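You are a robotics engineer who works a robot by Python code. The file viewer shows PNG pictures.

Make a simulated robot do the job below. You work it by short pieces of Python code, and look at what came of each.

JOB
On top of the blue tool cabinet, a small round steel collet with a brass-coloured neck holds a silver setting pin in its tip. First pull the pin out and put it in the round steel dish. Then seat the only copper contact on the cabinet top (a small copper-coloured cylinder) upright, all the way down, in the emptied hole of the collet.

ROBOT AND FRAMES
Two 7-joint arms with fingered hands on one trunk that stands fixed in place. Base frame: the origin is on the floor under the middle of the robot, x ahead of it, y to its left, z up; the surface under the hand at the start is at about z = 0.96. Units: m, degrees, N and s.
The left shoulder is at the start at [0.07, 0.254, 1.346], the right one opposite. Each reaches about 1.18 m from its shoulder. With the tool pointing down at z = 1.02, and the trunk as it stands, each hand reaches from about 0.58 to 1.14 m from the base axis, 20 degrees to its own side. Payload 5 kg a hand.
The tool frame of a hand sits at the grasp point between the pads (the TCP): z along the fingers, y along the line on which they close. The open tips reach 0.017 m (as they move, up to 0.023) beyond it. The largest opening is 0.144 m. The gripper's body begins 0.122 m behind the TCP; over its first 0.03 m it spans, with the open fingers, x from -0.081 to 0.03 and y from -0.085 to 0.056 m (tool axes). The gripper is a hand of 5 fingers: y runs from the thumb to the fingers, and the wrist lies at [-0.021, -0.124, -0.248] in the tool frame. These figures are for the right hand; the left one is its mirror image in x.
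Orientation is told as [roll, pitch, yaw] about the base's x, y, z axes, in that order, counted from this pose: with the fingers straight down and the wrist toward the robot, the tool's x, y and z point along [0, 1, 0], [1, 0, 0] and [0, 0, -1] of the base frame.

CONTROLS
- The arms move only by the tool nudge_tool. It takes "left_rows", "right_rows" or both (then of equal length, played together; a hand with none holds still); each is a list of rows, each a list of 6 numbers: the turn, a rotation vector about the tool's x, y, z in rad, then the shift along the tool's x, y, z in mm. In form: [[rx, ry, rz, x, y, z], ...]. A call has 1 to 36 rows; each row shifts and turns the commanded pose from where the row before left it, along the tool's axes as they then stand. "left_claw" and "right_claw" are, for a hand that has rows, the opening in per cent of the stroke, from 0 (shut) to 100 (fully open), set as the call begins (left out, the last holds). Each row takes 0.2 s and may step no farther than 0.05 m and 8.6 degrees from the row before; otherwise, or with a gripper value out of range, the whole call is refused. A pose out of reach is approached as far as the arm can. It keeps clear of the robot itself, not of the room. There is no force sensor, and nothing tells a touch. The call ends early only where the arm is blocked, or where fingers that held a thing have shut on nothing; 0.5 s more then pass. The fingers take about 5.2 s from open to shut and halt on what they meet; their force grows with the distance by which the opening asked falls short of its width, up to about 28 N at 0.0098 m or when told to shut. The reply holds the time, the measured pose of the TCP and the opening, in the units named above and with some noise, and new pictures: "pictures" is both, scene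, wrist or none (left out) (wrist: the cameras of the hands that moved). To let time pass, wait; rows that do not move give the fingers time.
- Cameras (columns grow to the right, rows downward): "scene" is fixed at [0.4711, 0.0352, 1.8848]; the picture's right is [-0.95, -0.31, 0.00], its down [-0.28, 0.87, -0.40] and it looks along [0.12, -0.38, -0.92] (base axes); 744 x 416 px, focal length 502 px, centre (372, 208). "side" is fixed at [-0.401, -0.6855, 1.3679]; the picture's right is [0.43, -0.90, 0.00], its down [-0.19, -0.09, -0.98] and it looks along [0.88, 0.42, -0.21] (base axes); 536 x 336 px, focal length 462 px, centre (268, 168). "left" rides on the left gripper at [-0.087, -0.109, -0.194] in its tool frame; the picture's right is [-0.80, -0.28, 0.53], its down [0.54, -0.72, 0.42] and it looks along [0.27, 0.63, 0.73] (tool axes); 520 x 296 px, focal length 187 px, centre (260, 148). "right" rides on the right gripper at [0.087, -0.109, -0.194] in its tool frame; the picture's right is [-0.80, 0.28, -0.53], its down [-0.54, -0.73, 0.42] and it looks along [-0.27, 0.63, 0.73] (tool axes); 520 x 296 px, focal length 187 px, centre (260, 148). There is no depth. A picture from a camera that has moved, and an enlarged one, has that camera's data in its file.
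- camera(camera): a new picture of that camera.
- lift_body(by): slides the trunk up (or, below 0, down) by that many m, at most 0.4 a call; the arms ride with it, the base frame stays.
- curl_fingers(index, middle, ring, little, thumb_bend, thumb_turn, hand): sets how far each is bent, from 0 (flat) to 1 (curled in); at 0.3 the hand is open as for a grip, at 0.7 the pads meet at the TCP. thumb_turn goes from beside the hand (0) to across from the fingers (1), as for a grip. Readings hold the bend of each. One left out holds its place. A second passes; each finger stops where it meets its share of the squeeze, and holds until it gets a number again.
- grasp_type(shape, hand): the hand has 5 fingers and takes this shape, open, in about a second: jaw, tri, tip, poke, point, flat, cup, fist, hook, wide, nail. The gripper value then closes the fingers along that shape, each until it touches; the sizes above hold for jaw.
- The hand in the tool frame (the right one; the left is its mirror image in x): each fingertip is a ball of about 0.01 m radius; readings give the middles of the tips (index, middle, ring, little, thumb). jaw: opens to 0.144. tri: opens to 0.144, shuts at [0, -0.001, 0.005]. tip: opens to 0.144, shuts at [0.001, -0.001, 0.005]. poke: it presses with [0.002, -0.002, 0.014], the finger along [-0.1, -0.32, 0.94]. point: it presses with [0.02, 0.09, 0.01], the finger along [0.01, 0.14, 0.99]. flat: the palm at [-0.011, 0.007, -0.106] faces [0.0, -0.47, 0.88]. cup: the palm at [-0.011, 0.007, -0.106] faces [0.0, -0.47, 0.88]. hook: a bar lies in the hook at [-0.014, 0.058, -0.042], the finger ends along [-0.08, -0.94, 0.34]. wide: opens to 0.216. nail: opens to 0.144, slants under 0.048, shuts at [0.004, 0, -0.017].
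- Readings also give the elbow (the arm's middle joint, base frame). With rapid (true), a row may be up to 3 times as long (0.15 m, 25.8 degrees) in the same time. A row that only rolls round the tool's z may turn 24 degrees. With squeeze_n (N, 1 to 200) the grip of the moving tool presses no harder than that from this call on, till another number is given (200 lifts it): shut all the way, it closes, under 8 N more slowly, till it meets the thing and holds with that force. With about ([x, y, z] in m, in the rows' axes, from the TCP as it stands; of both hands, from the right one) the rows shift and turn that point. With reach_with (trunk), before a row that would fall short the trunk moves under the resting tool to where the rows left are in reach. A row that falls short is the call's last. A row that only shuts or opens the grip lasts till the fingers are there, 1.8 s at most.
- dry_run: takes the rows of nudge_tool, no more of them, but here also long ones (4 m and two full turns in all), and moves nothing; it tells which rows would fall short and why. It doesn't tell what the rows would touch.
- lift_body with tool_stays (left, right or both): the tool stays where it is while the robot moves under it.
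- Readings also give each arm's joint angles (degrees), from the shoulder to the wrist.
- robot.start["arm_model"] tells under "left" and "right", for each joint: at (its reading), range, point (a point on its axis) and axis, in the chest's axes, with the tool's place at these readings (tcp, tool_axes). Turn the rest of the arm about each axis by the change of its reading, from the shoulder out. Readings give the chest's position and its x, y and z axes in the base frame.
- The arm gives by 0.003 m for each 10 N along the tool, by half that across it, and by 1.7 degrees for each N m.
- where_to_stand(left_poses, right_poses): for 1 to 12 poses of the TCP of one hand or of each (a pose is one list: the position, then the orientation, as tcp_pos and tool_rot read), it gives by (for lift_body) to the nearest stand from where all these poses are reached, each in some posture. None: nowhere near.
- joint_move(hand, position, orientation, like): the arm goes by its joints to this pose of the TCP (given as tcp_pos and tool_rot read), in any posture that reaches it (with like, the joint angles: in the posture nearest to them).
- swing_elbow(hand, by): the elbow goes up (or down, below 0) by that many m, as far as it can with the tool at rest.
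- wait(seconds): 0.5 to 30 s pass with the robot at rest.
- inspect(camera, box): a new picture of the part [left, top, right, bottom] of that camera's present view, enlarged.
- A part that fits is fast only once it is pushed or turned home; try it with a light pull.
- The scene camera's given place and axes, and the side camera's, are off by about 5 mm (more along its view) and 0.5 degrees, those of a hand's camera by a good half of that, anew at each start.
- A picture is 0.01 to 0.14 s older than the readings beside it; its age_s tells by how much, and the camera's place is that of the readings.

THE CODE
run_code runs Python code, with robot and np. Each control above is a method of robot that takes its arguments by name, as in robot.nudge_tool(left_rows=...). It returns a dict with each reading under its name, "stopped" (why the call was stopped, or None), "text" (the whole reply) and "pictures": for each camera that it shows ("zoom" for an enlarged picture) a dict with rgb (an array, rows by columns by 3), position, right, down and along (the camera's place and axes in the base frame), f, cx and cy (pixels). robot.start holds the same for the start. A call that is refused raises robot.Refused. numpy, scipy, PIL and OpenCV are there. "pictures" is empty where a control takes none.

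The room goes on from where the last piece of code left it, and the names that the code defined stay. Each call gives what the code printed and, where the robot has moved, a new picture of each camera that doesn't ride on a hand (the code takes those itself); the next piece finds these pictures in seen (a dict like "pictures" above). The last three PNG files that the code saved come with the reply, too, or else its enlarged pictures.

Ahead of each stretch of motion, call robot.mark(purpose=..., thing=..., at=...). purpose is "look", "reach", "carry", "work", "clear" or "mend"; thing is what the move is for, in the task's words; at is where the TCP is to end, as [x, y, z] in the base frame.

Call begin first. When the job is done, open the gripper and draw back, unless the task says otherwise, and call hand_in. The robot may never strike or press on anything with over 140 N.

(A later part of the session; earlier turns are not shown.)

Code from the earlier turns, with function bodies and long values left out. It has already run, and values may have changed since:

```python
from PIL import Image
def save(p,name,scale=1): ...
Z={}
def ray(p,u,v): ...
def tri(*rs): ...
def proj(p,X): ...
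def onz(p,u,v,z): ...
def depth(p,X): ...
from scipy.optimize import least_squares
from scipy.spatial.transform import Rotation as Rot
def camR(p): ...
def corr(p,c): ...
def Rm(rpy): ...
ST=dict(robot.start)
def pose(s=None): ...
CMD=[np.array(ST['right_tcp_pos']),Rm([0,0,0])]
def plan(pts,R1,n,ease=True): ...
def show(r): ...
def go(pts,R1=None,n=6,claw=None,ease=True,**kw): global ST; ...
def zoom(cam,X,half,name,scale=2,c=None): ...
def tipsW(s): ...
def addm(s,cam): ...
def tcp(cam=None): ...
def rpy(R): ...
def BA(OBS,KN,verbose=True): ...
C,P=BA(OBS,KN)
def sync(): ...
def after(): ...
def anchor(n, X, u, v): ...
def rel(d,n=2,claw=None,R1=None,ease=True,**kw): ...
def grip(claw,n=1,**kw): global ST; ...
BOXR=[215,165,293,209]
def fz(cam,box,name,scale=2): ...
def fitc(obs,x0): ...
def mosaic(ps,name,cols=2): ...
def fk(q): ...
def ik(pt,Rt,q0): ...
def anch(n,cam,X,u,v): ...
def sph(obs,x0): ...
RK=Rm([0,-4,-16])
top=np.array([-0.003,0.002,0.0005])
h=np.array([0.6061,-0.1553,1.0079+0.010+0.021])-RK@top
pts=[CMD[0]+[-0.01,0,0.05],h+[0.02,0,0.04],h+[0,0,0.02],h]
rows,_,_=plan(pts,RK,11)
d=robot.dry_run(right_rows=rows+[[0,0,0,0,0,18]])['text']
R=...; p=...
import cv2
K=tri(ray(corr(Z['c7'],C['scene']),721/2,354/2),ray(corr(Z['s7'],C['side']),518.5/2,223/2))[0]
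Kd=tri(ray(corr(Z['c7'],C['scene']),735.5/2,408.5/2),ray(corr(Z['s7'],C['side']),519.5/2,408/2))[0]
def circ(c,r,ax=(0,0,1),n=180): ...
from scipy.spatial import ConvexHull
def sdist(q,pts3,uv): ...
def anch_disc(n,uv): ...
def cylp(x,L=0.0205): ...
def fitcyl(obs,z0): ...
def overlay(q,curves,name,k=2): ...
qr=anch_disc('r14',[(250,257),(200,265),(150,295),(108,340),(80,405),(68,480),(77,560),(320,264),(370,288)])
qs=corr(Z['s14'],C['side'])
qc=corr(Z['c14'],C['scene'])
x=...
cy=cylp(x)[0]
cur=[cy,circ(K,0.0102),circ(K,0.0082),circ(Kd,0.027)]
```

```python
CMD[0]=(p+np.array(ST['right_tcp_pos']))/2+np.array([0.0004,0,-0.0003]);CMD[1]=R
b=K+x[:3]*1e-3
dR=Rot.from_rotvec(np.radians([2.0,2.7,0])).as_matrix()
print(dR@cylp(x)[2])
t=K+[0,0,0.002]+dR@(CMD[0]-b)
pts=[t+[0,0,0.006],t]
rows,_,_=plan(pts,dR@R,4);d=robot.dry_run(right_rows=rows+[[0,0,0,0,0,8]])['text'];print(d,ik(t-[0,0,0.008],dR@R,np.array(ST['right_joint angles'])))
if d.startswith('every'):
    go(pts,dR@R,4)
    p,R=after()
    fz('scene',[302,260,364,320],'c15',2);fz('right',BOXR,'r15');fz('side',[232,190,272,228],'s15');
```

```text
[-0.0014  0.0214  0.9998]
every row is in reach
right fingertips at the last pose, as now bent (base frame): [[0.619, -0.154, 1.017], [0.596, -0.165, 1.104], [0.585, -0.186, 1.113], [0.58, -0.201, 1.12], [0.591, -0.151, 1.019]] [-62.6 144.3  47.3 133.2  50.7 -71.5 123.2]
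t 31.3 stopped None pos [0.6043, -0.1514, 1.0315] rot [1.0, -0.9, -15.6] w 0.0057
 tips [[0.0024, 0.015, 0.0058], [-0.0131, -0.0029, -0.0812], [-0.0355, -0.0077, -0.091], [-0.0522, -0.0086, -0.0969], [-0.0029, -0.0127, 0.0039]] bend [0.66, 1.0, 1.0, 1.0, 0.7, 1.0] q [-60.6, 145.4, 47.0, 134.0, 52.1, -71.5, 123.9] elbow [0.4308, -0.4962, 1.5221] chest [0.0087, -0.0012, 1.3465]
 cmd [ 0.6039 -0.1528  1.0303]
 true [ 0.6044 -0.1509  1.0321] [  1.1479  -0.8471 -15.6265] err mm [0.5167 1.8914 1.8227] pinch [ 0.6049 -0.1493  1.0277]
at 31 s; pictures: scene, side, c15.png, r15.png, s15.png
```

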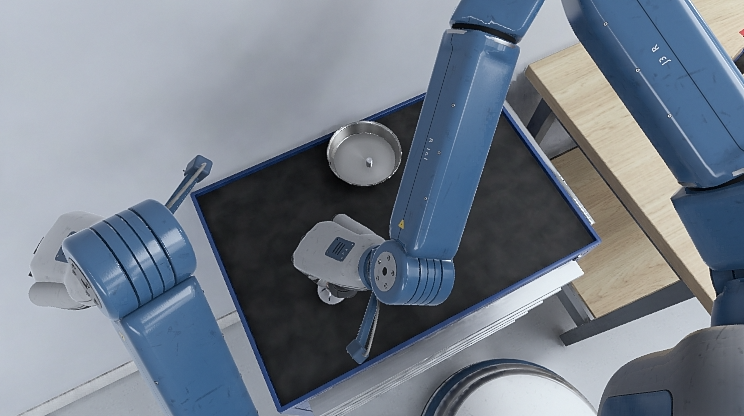

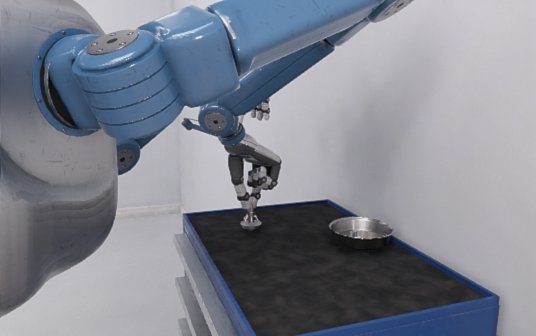

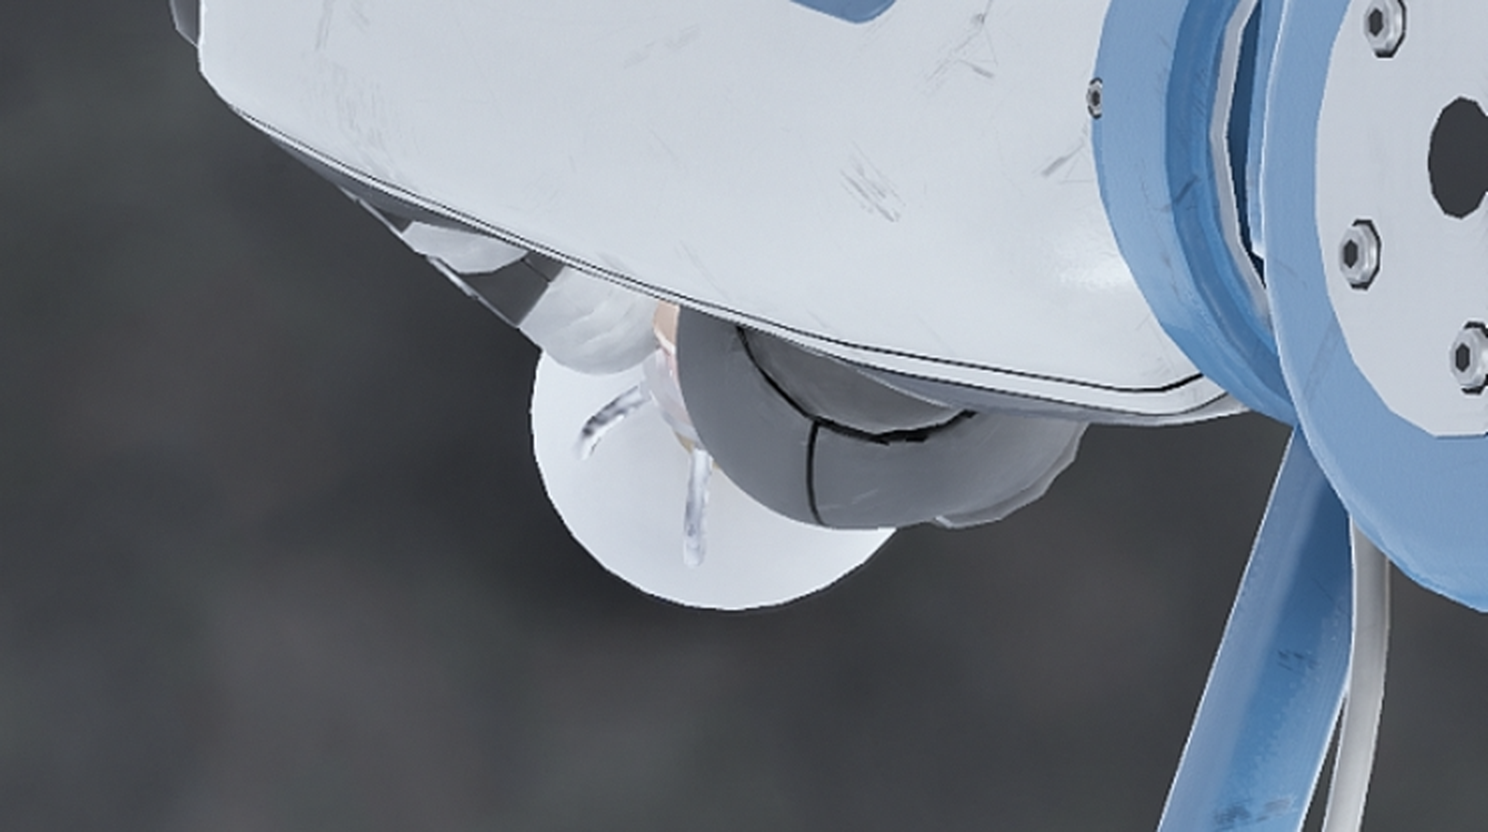

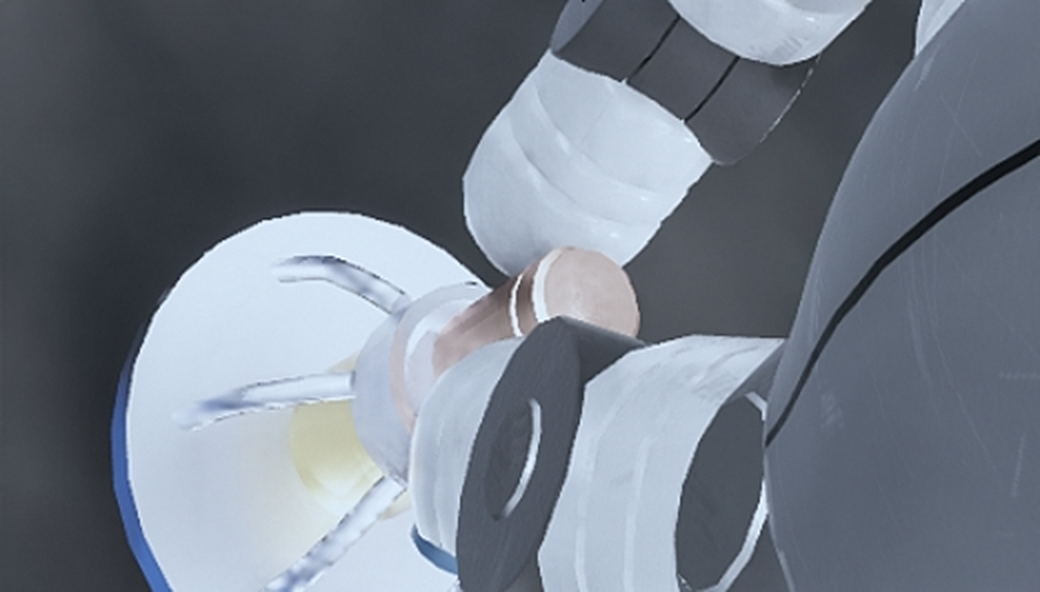

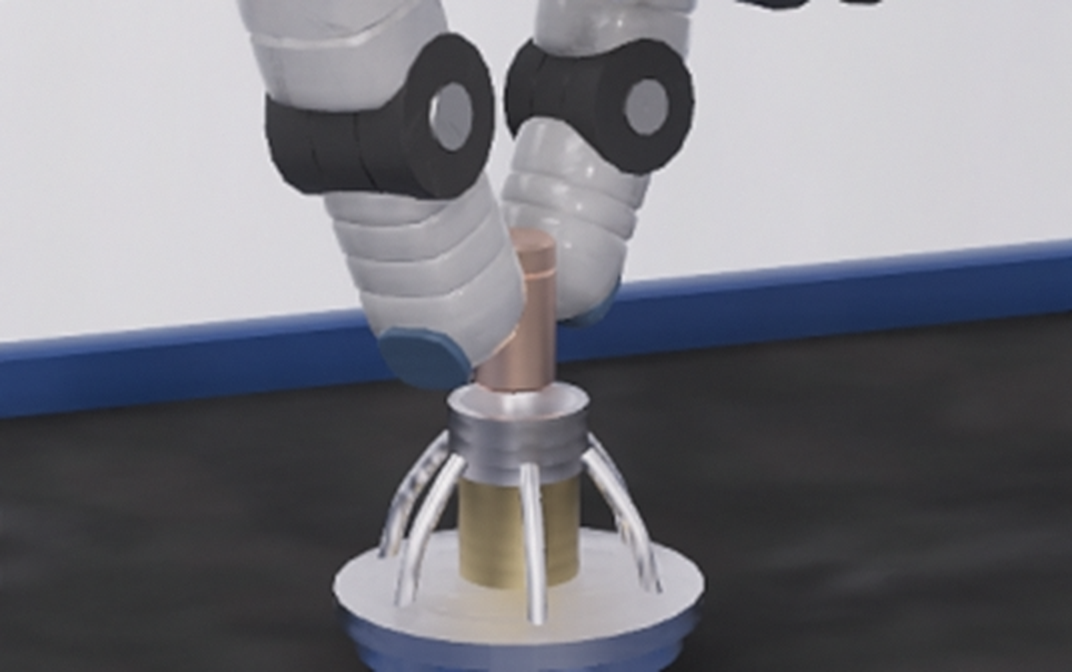

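```python
qr=anch_disc('r15',[(320,211),(270,218),(215,245),(168,292),(140,355),(128,435),(136,515),(380,221),(430,245),(170,590)])
qs=corr(Z['s15'],C['side']);qc=corr(Z['c15'],C['scene'])
WR=[(433,360),(441,329),(480,298),(520,272),(572,247),(610,257),(633,287),(640,320)]
x=fitcyl([(qr,WR),(qs,[(556,243),(556,310),(555,378),(514,393),(473,380),(520,228)])],3)
cy=cylp(x)[0];cur=[cy,circ(K,0.0102),circ(K,0.0082),circ(Kd,0.027)]
overlay(qr,cur,'o1.png');overlay(qs,cur,'o2.png');overlay(qc,cur,'o3.png')
Th,rt,e=sph([(qr,2,[(409,480),(414,420),(440,378),(475,350)]),(qs,2,[(366,315),(376,338),(526,295),(517,330),(497,356),(475,369)])],K+[-.014,0,.018]);print((Th-K)*1000,rt,e)
```

```text
anchor [-0.1163 -0.8102  0.4169] [ 0.7  1.   0.8  0.6 -1.4 -1.6  0.5 -0.3 -1.5  0.8 -0.1 -0.8  0.4]
bottom rel. hole mm [0.6303 0.9968 2.928 ] tilt x,y deg [-0.0944 -0.0581] [-0.3 -0.8 -0.2  0.8 -0.2 -0.  -0.6 -0.6  0.7  0.4 -0.6  1.6  0.2  2.
 -0.  -0. ]
[-14.6087   4.0803  19.5988] 0.011660251952103165 [-0.3 -0.   0.   0.1  0.1  0.1 -0.1 -0.1  0.1  0.1]
at 31 s; pictures: o1.png, o2.png, o3.png
```

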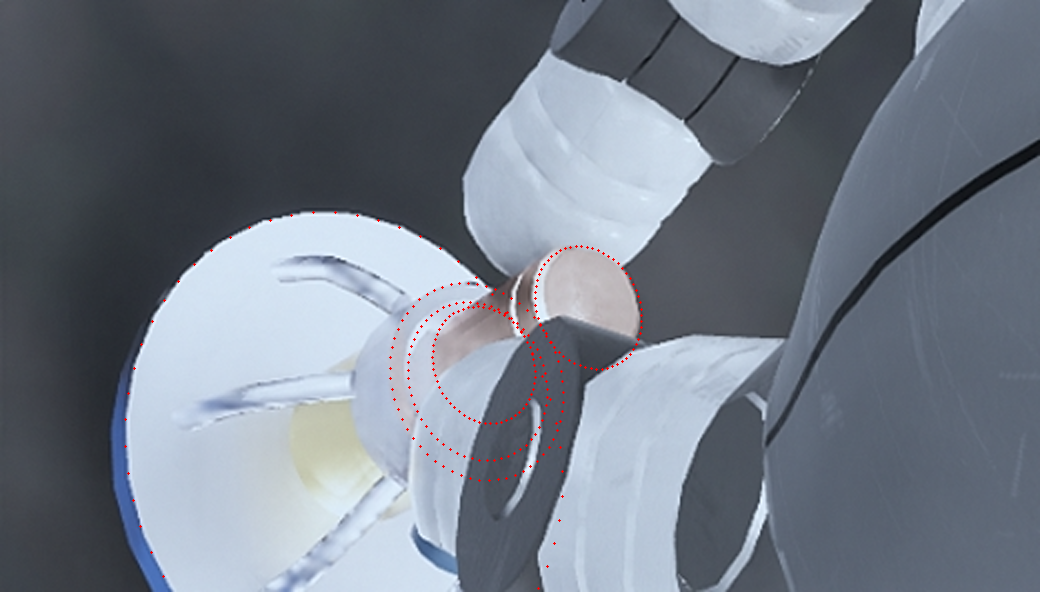

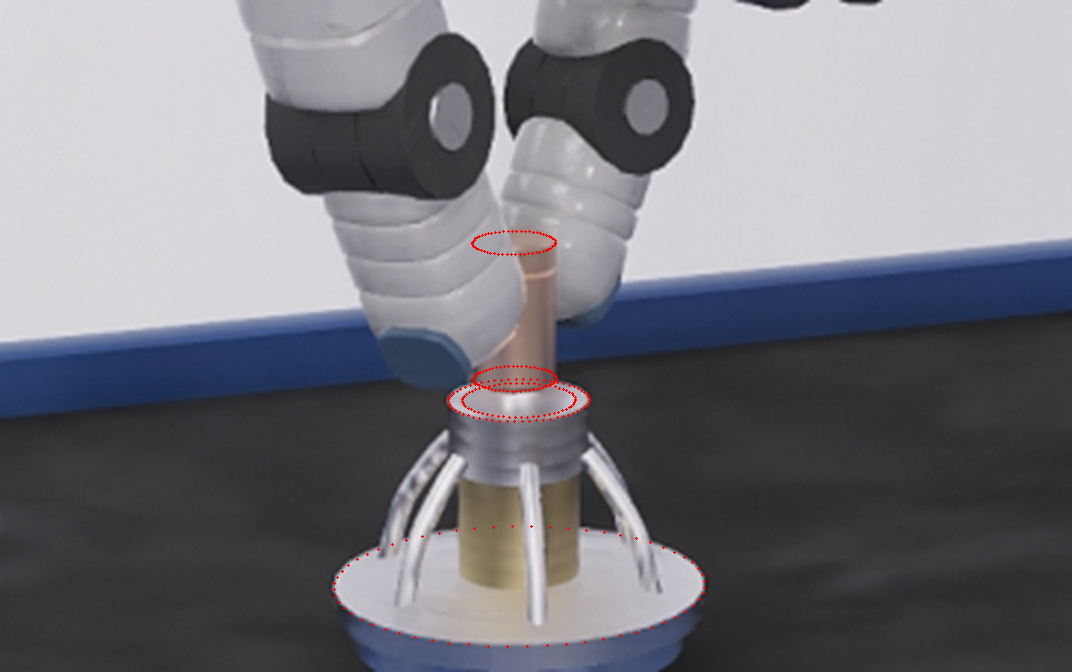

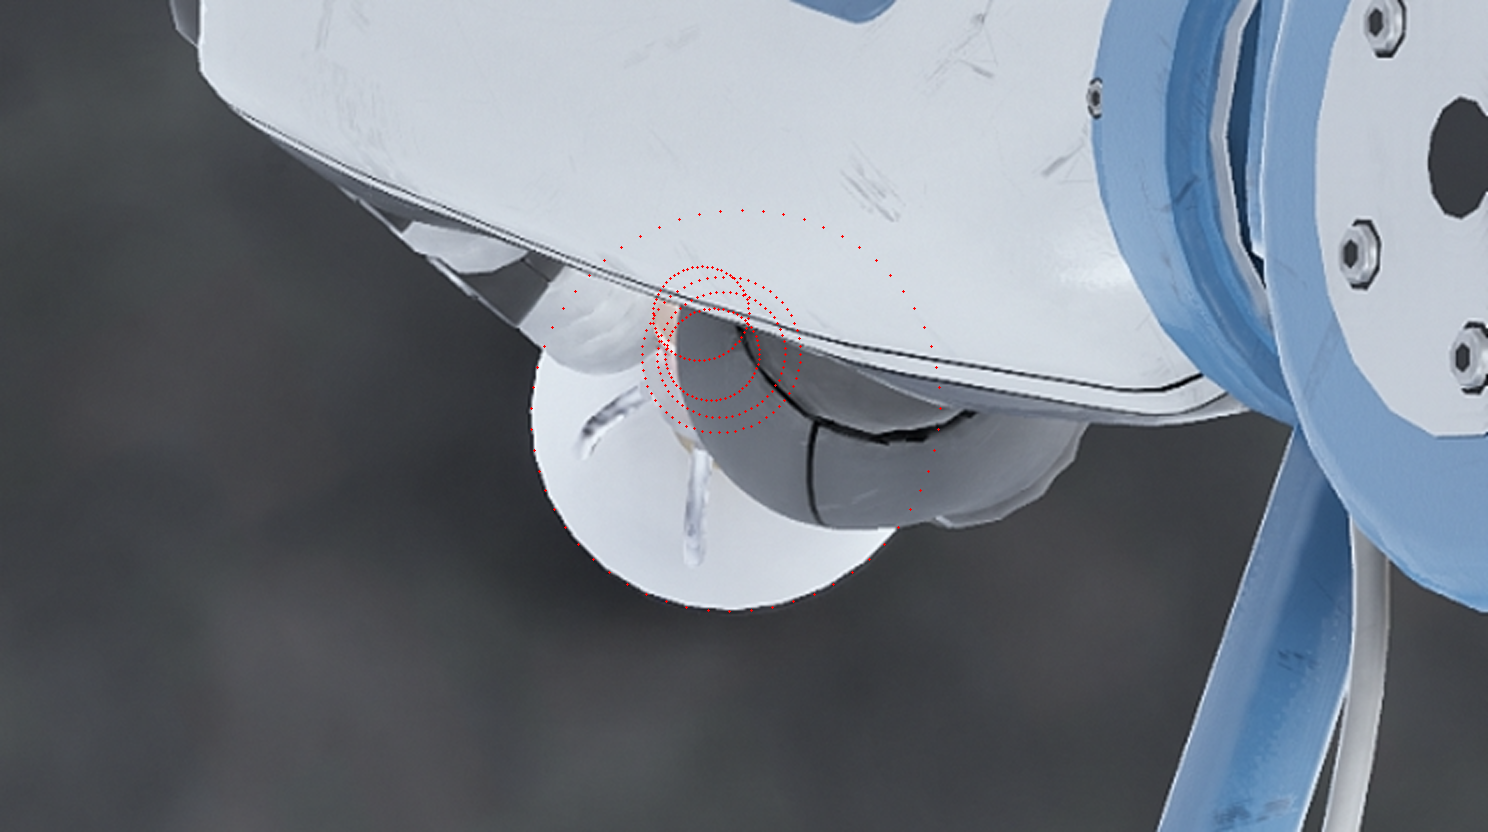

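```python
CMD[0]=np.array([0.6043,-0.1515,1.0318]);CMD[1]=R
t=CMD[0]+[-0.0006,-0.0009,-0.0085]
robot.mark(purpose='work',thing='seat the copper contact in the hole of the collet',at=t.tolist())
go([t+[0,0,0.008],t+[0,0,0.005],t],None,5)
p,R=after()
fz('scene',[302,260,364,320],'c16',2);fz('right',BOXR,'r16');fz('side',[232,200,272,238],'s16');
```

```text
t 32.7 stopped None pos [0.6024, -0.153, 1.0226] rot [1.0, -1.0, -15.6] w 0.0057
 tips [[0.0024, 0.015, 0.0058], [-0.0131, -0.0029, -0.0812], [-0.0355, -0.0077, -0.091], [-0.0522, -0.0086, -0.0969], [-0.0029, -0.0127, 0.0039]] bend [0.67, 1.0, 1.0, 1.0, 0.7, 1.0] q [-61.5, 145.5, 46.6, 134.1, 50.9, -71.6, 124.7] elbow [0.4334, -0.4978, 1.5164] chest [0.0086, -0.0014, 1.3465]
 cmd [ 0.6037 -0.1524  1.0233]
 true [ 0.6029 -0.153   1.0222] [  1.1997  -0.9199 -15.6952] err mm [-0.7585 -0.597  -1.1132] pinch [ 0.6035 -0.1514  1.0177]
at 33 s; pictures: scene, side, c16.png, r16.png, s16.png
```

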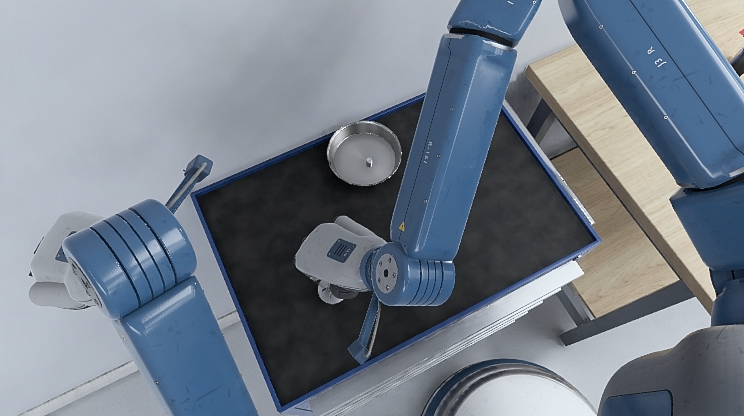

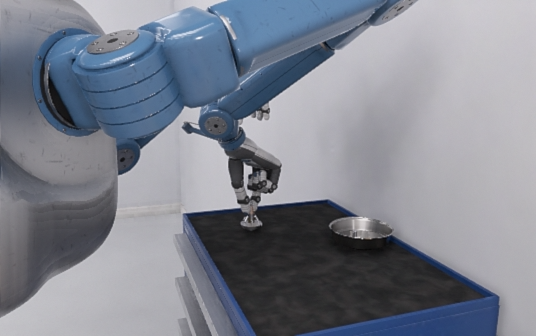

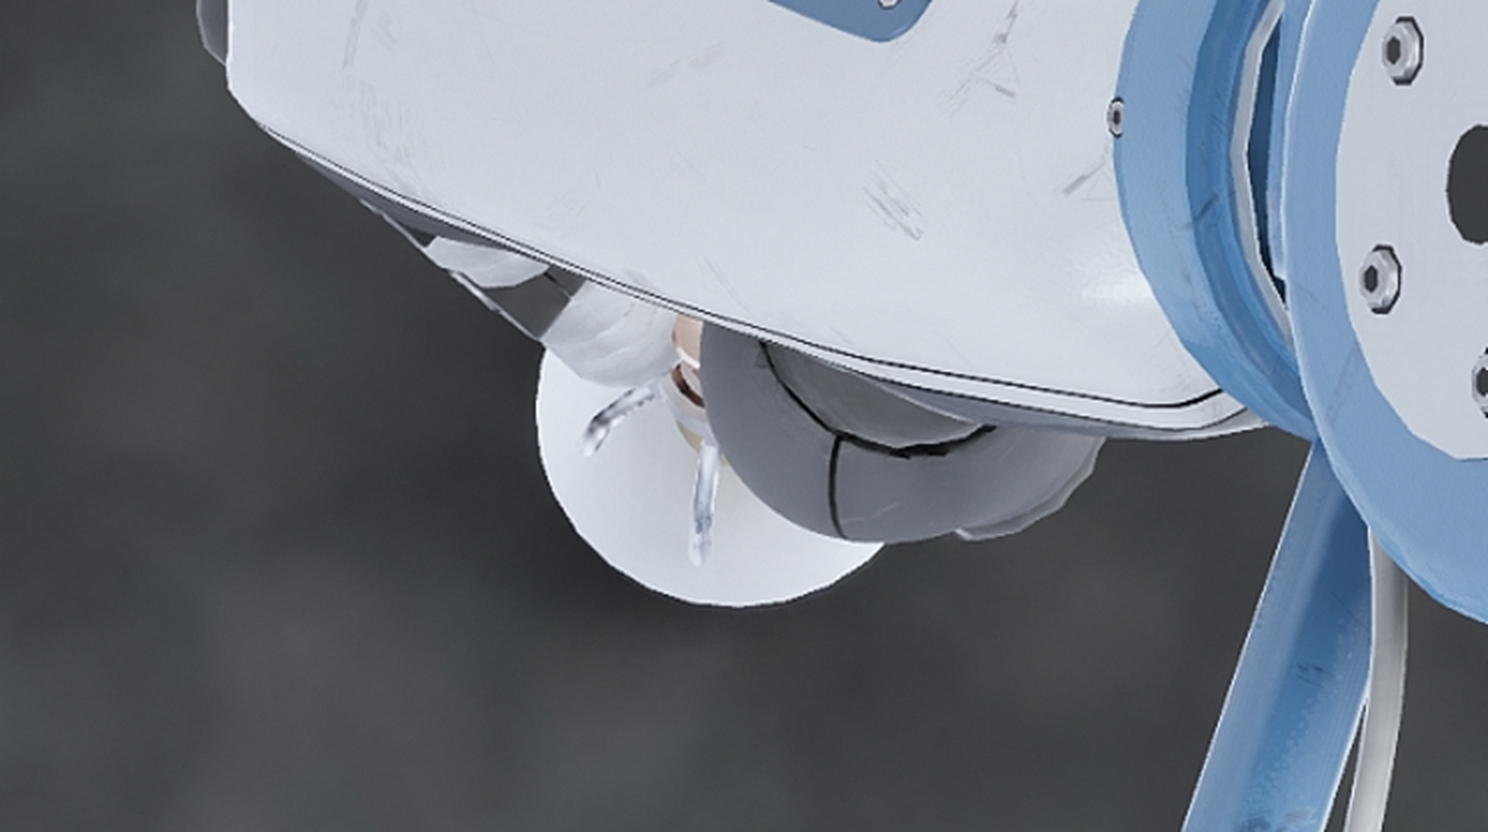

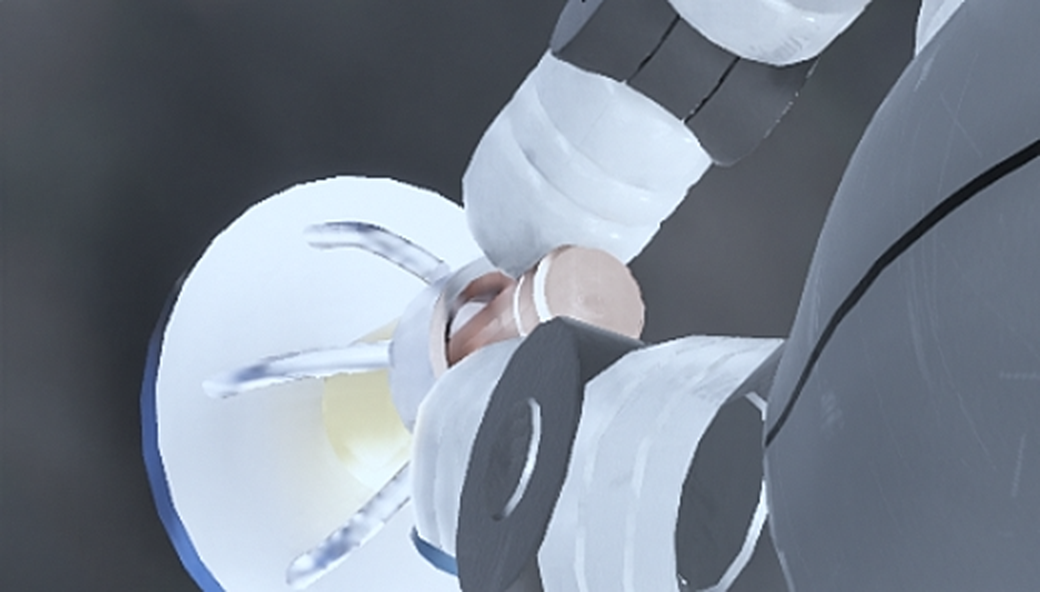

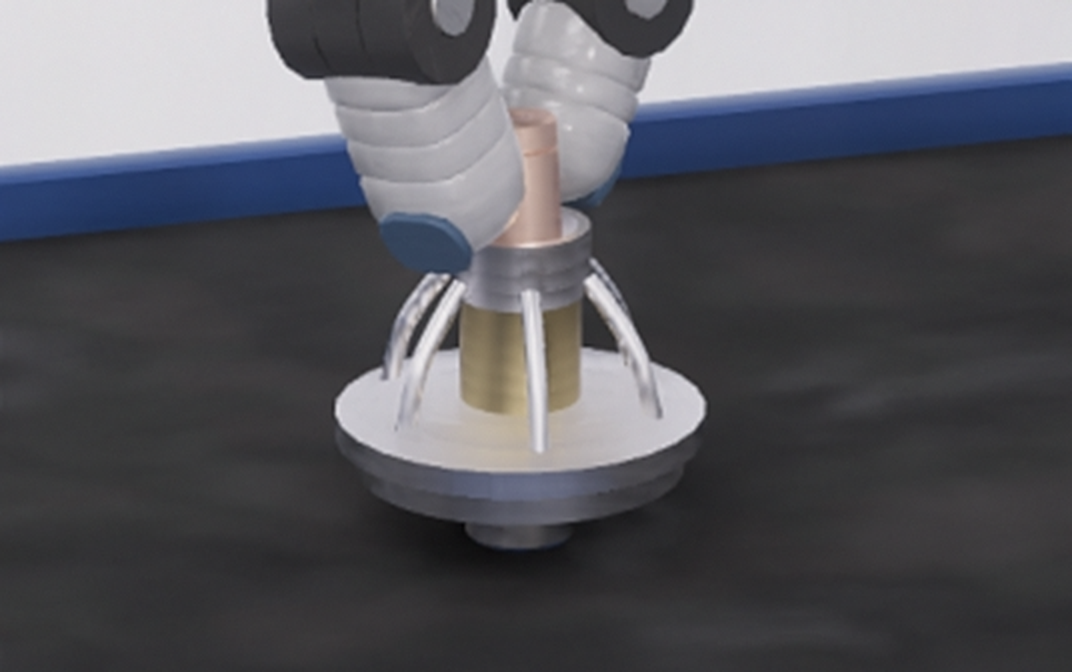

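```python
rel([0.001,0.0003,0.0],1)
fz('side',[232,200,272,238],'s17a',1)
robot.mark(purpose='clear',thing='copper contact seated in the collet',at=CMD[0].tolist())
grip(20,1)
p,R=after()
fz('scene',[302,260,364,320],'c17',2);fz('right',BOXR,'r17');fz('side',[232,200,272,238],'s17');
```

```text
t 33.1 stopped None pos [0.6036, -0.1529, 1.0223] rot [1.0, -0.9, -15.7] w 0.0057
 tips [[0.0024, 0.015, 0.0058], [-0.0131, -0.0029, -0.0812], [-0.0355, -0.0077, -0.091], [-0.0522, -0.0086, -0.0969], [-0.0029, -0.0127, 0.0039]] bend [0.67, 1.0, 1.0, 1.0, 0.7, 1.0] q [-61.5, 145.5, 46.6, 133.9, 50.9, -71.5, 124.6] elbow [0.4334, -0.4978, 1.5164] chest [0.0087, -0.0014, 1.3465]
 cmd [ 0.6047 -0.1521  1.0233]
t 34.9 stopped None pos [0.6034, -0.153, 1.0224] rot [1.0, -0.9, -15.7] w 0.026
 tips [[0.0003, 0.0252, 0.0058], [-0.0118, -0.0051, -0.068], [-0.0337, -0.0112, -0.0802], [-0.0524, -0.0122, -0.0875], [-0.0003, -0.0252, 0.005]] bend [0.61, 0.93, 0.96, 0.96, 0.63, 1.0] q [-61.5, 145.5, 46.6, 133.9, 50.9, -71.6, 124.6] elbow [0.4334, -0.4978, 1.5164] chest [0.0086, -0.0014, 1.3465]
 true [ 0.6048 -0.1535  1.0222] [  1.1941  -0.8787 -15.6542] err mm [ 0.0809 -1.4167 -1.0855] pinch [ 0.6053 -0.1519  1.0177]
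at 35 s; pictures: scene, side, c17.png, r17.png, s17.png
```

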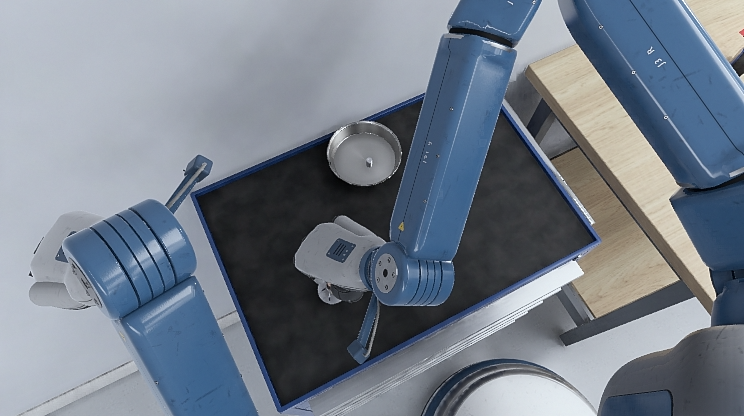

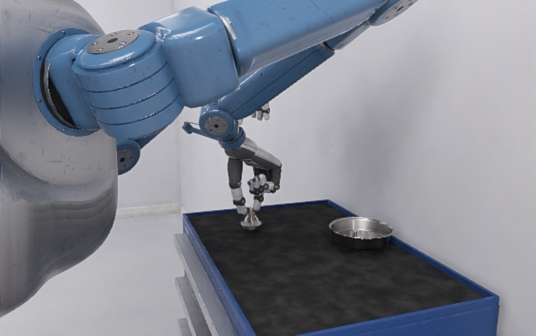

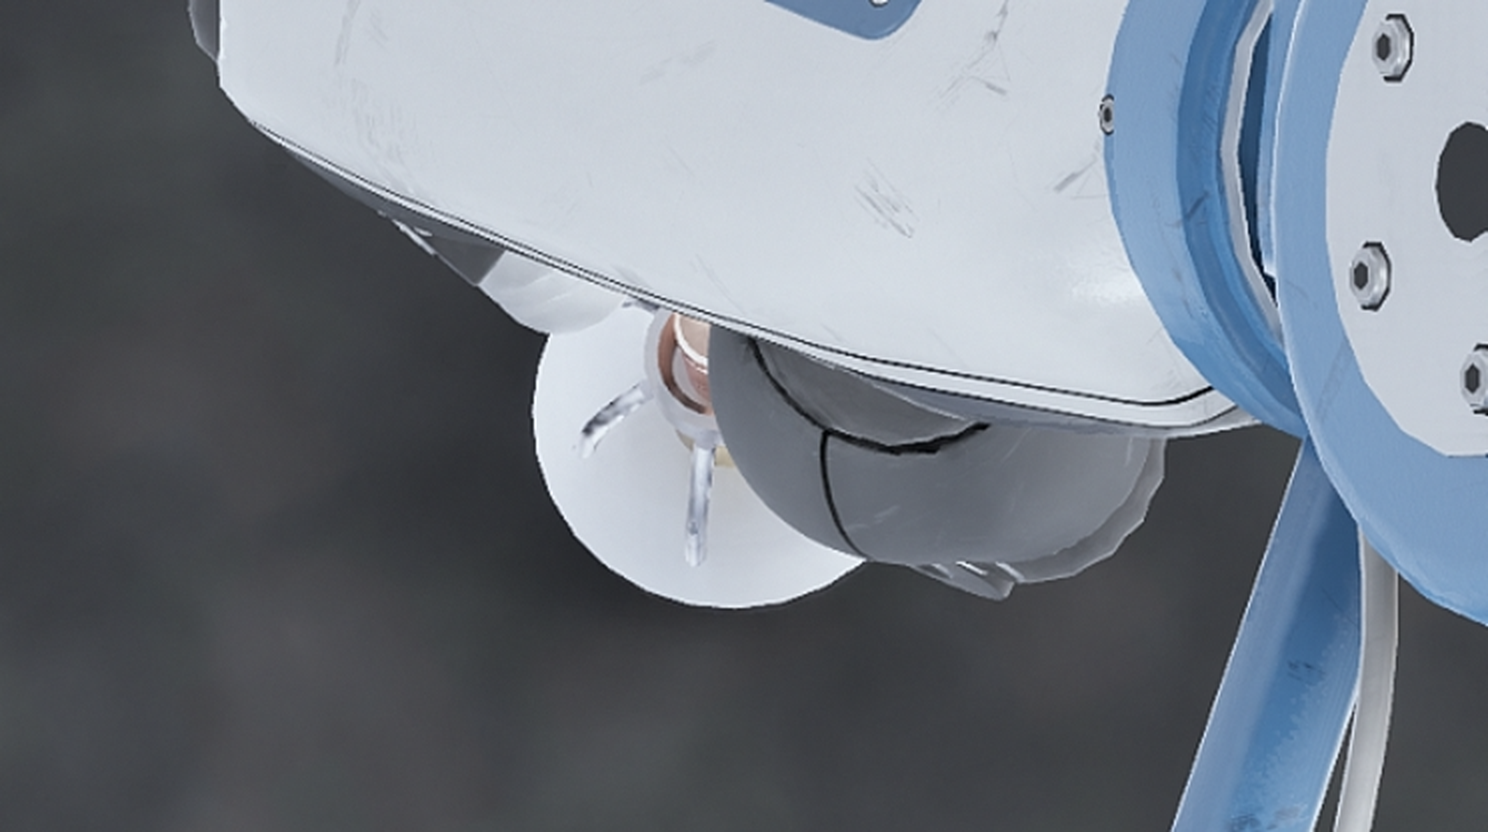

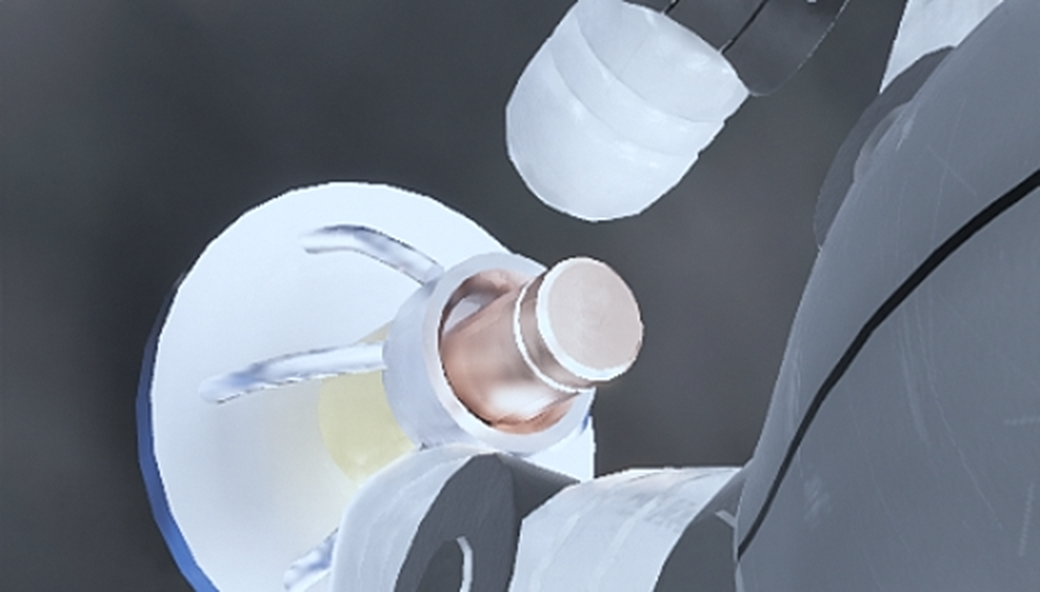

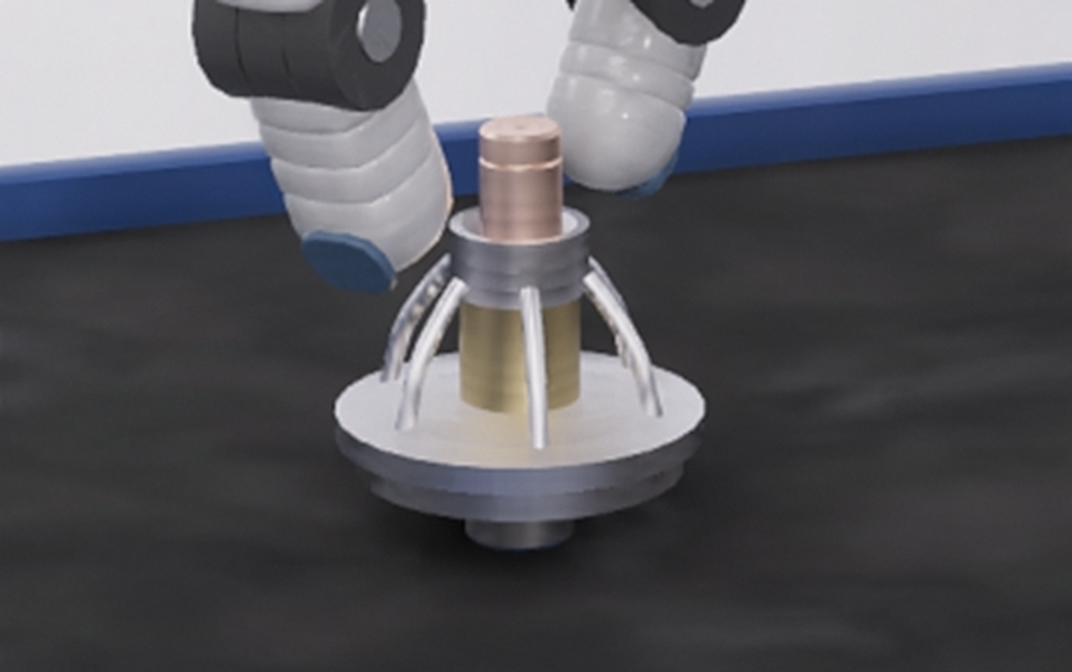

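```python
q5=anch_disc('r5',[(220,284),(170,290),(115,315),(65,360),(35,425),(22,500),(27,565),(280,293),(330,322)])
print('hole floor',fitc([(q5,u/2,v/2) for u,v in [(385,472),(374,436),(352,410),(325,401),(376,502),(355,515)]]+[(corr(Z['c7'],C['scene']),u/2,v/2) for u,v in [(724,316),(776,364),(760,331),(688,330),(673,364)]],[K[0],K[1],K[2]-.006,.007]),K)
qr=anch_disc('r17',[(345,181),(295,188),(235,217),(190,268),(163,335),(150,410),(160,490),(410,190),(460,214),(215,587)])
T_,e=tri(ray(qr,589.5/2,319/2),ray(corr(Z['s17'],C['side']),520.5/2,129/2));print('contact top rel. mouth mm',(T_-K)*1000,e,'pin was',(P['pin']-K)*1000)
x=fitcyl([(qr,[(582,256),(620,269),(639,298),(644,330),(632,365),(600,386),(520,286),(480,310),(560,405)]),(corr(Z['s17'],C['side']),[(479,135),(480,220),(562,135),(563,220),(520,115)])],-6)
overlay(q5,[circ(K,0.0102),circ(K,0.0082),circ(K-[0,0,0.0064],0.007)],'o1.png');overlay(qr,[cylp(x)[0],circ(K,0.0102),circ(K-[0,0,0.0064],0.007)],'o2.png')
```

```text
anchor [ 0.8626 -0.4043  0.3801] [ 0.1 -0.1 -0.4  0.7 -1.  -0.4  1.   1.1 -0.9  0.9 -0.4  0.4]
hole floor (array([ 0.6062, -0.1554,  1.0003,  0.0066]), array([ 0.2, -0.2, -0.1,  0. ,  0.2, -0.3, -0. ,  0.1, -0.1,  0.1, -0. ])) [ 0.606  -0.155   1.0079]
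anchor [-0.508   0.3285  0.1634] [-0.   0.5  1.2 -0.1 -1.9 -0.1  1.3 -0.1 -1.1 -0.9 -0.5  0.3  0.2]
contact top rel. mouth mm [-0.7233 -0.4685 14.2115] [np.float64(0.00035580261153095105), np.float64(0.00035580261153052805)] pin was [ 0.198   0.0352 14.3538]
bottom rel. hole mm [-0.379  -0.7663 -6.1739] tilt x,y deg [-0.792   0.6749] [-0.5 -0.  -1.  -1.6 -0.6  0.5 -0.2 -0.5  0.1 -1.  -0.1  0.9  0.2  1.8
 -0.1  0.1]
at 35 s; pictures: o1.png, o2.png
```

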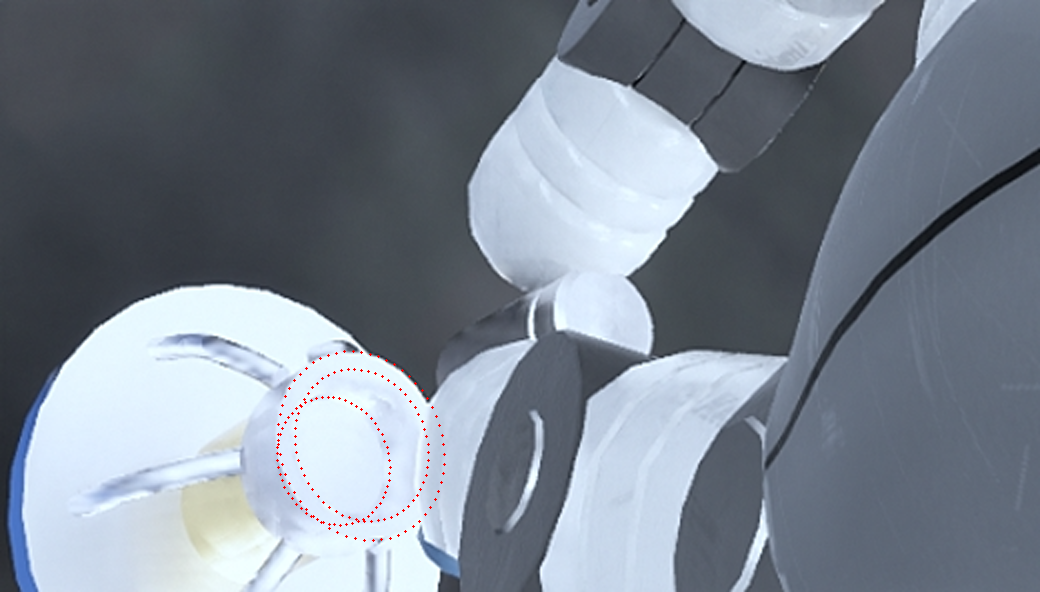

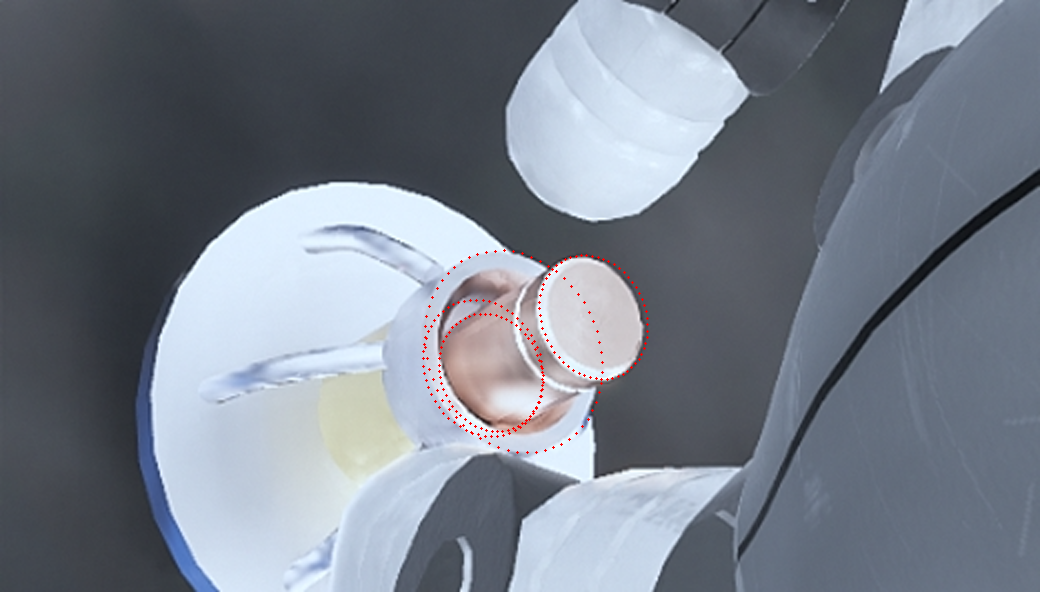

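```python
end=np.array([0.57,-0.25,1.17]);RE=Rm([0,0,-5])
pts=[CMD[0]+[0,0,0.07],CMD[0]+[0,0,0.12],end]
rows,_,_=plan(pts,RE,12);d=robot.dry_run(right_rows=rows)['text'];print(d)
if d.startswith('every'):
    robot.mark(purpose='clear',thing='copper contact seated in the collet',at=end.tolist())
    go(pts,RE,12,claw=80)
    a=fz('scene',[302,260,364,320],'c18',1);b=fz('scene',[315,112,415,195],'c18d',1);c=fz('side',[232,200,272,238],'s18',1);d=fz('side',[320,208,400,258],'s18d',1)
    mosaic([a,b],'m1.png');mosaic([Z['sd_col'],c],'m2.png');mosaic([Z['sd_dish'],d],'m3.png')
```

```text
every row is in reach
right fingertips at the last pose, as now bent (base frame): [[0.595, -0.253, 1.163], [0.564, -0.262, 1.237], [0.556, -0.284, 1.249], [0.554, -0.301, 1.257], [0.544, -0.248, 1.164]]
t 37.6 stopped None pos [0.5683, -0.2503, 1.1681] rot [0.2, 0.3, -5.2] w 0.1189
 tips [[-0.0004, 0.0675, 0.0063], [-0.0119, -0.0047, -0.0667], [-0.0356, -0.0102, -0.0781], [-0.0524, -0.0122, -0.0875], [-0.0005, -0.0686, 0.0052]] bend [0.37, 0.93, 0.95, 0.96, 0.37, 0.99] q [-38.0, 122.9, 44.3, 140.0, 68.6, -65.9, 89.1] elbow [0.2595, -0.6336, 1.5455] chest [0.0069, -0.0033, 1.346]
 cmd [ 0.57 -0.25  1.17]
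at 38 s; pictures: scene, side, m1.png, m2.png, m3.png
```

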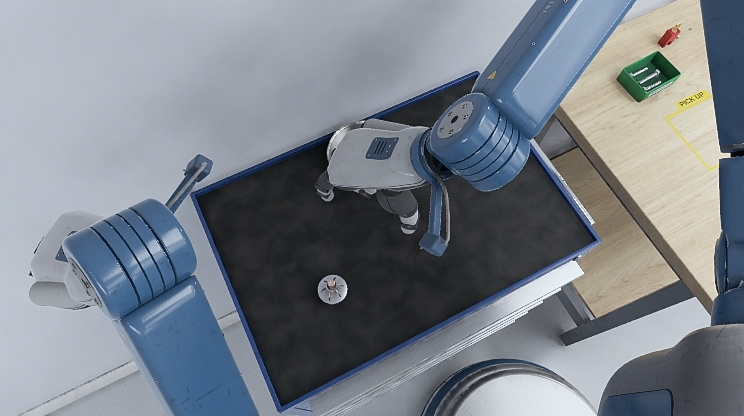

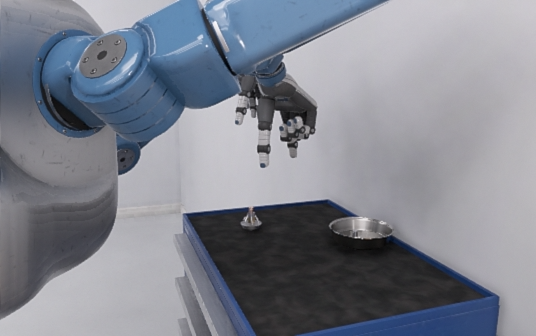

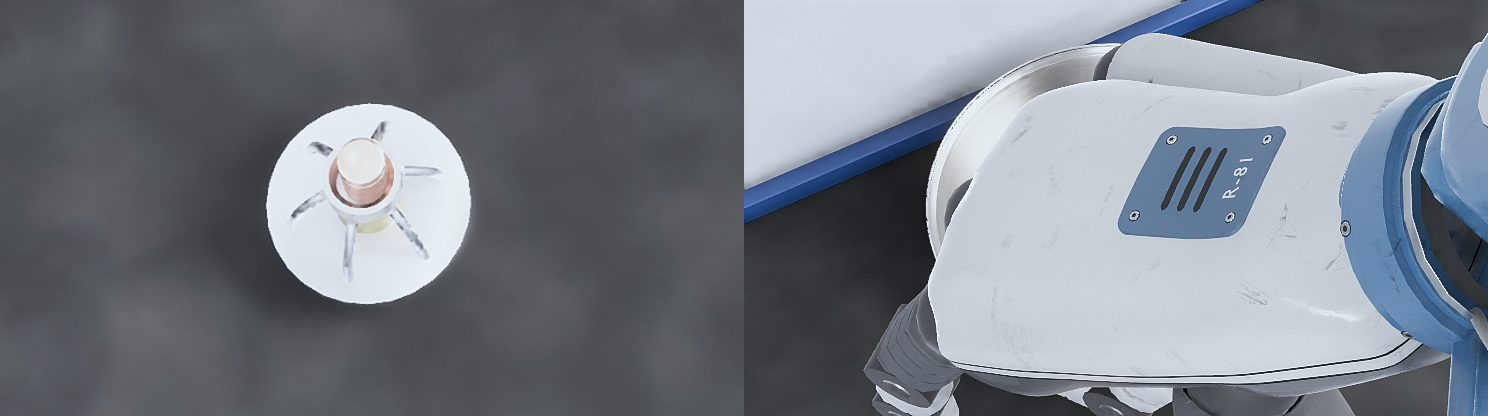

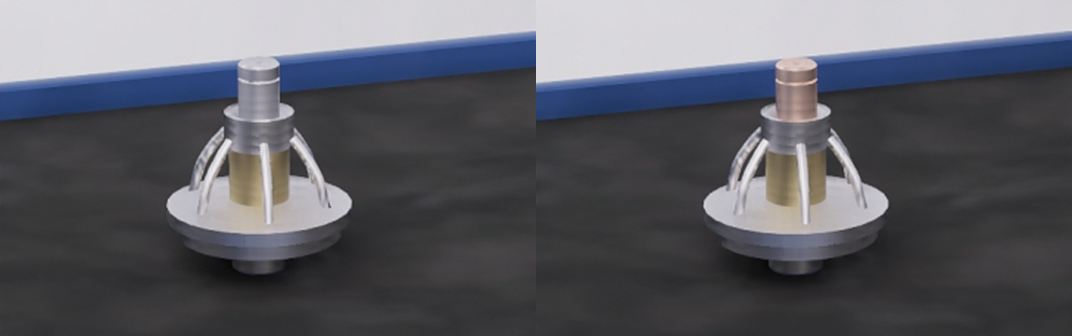

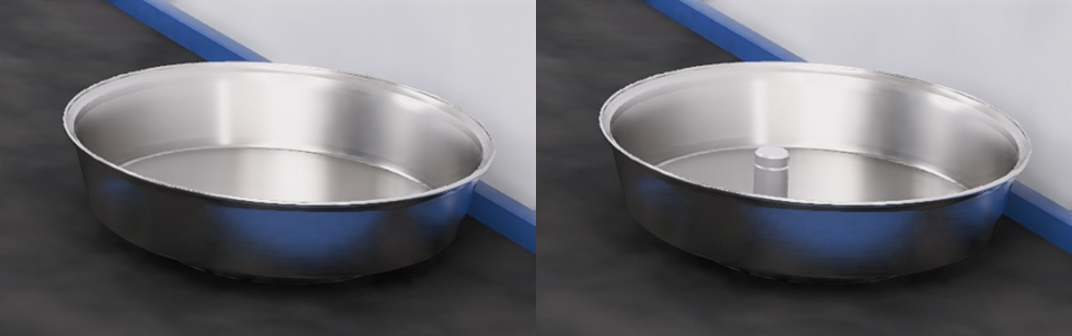

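Request:
hand_in()

```text
Handed in.
```

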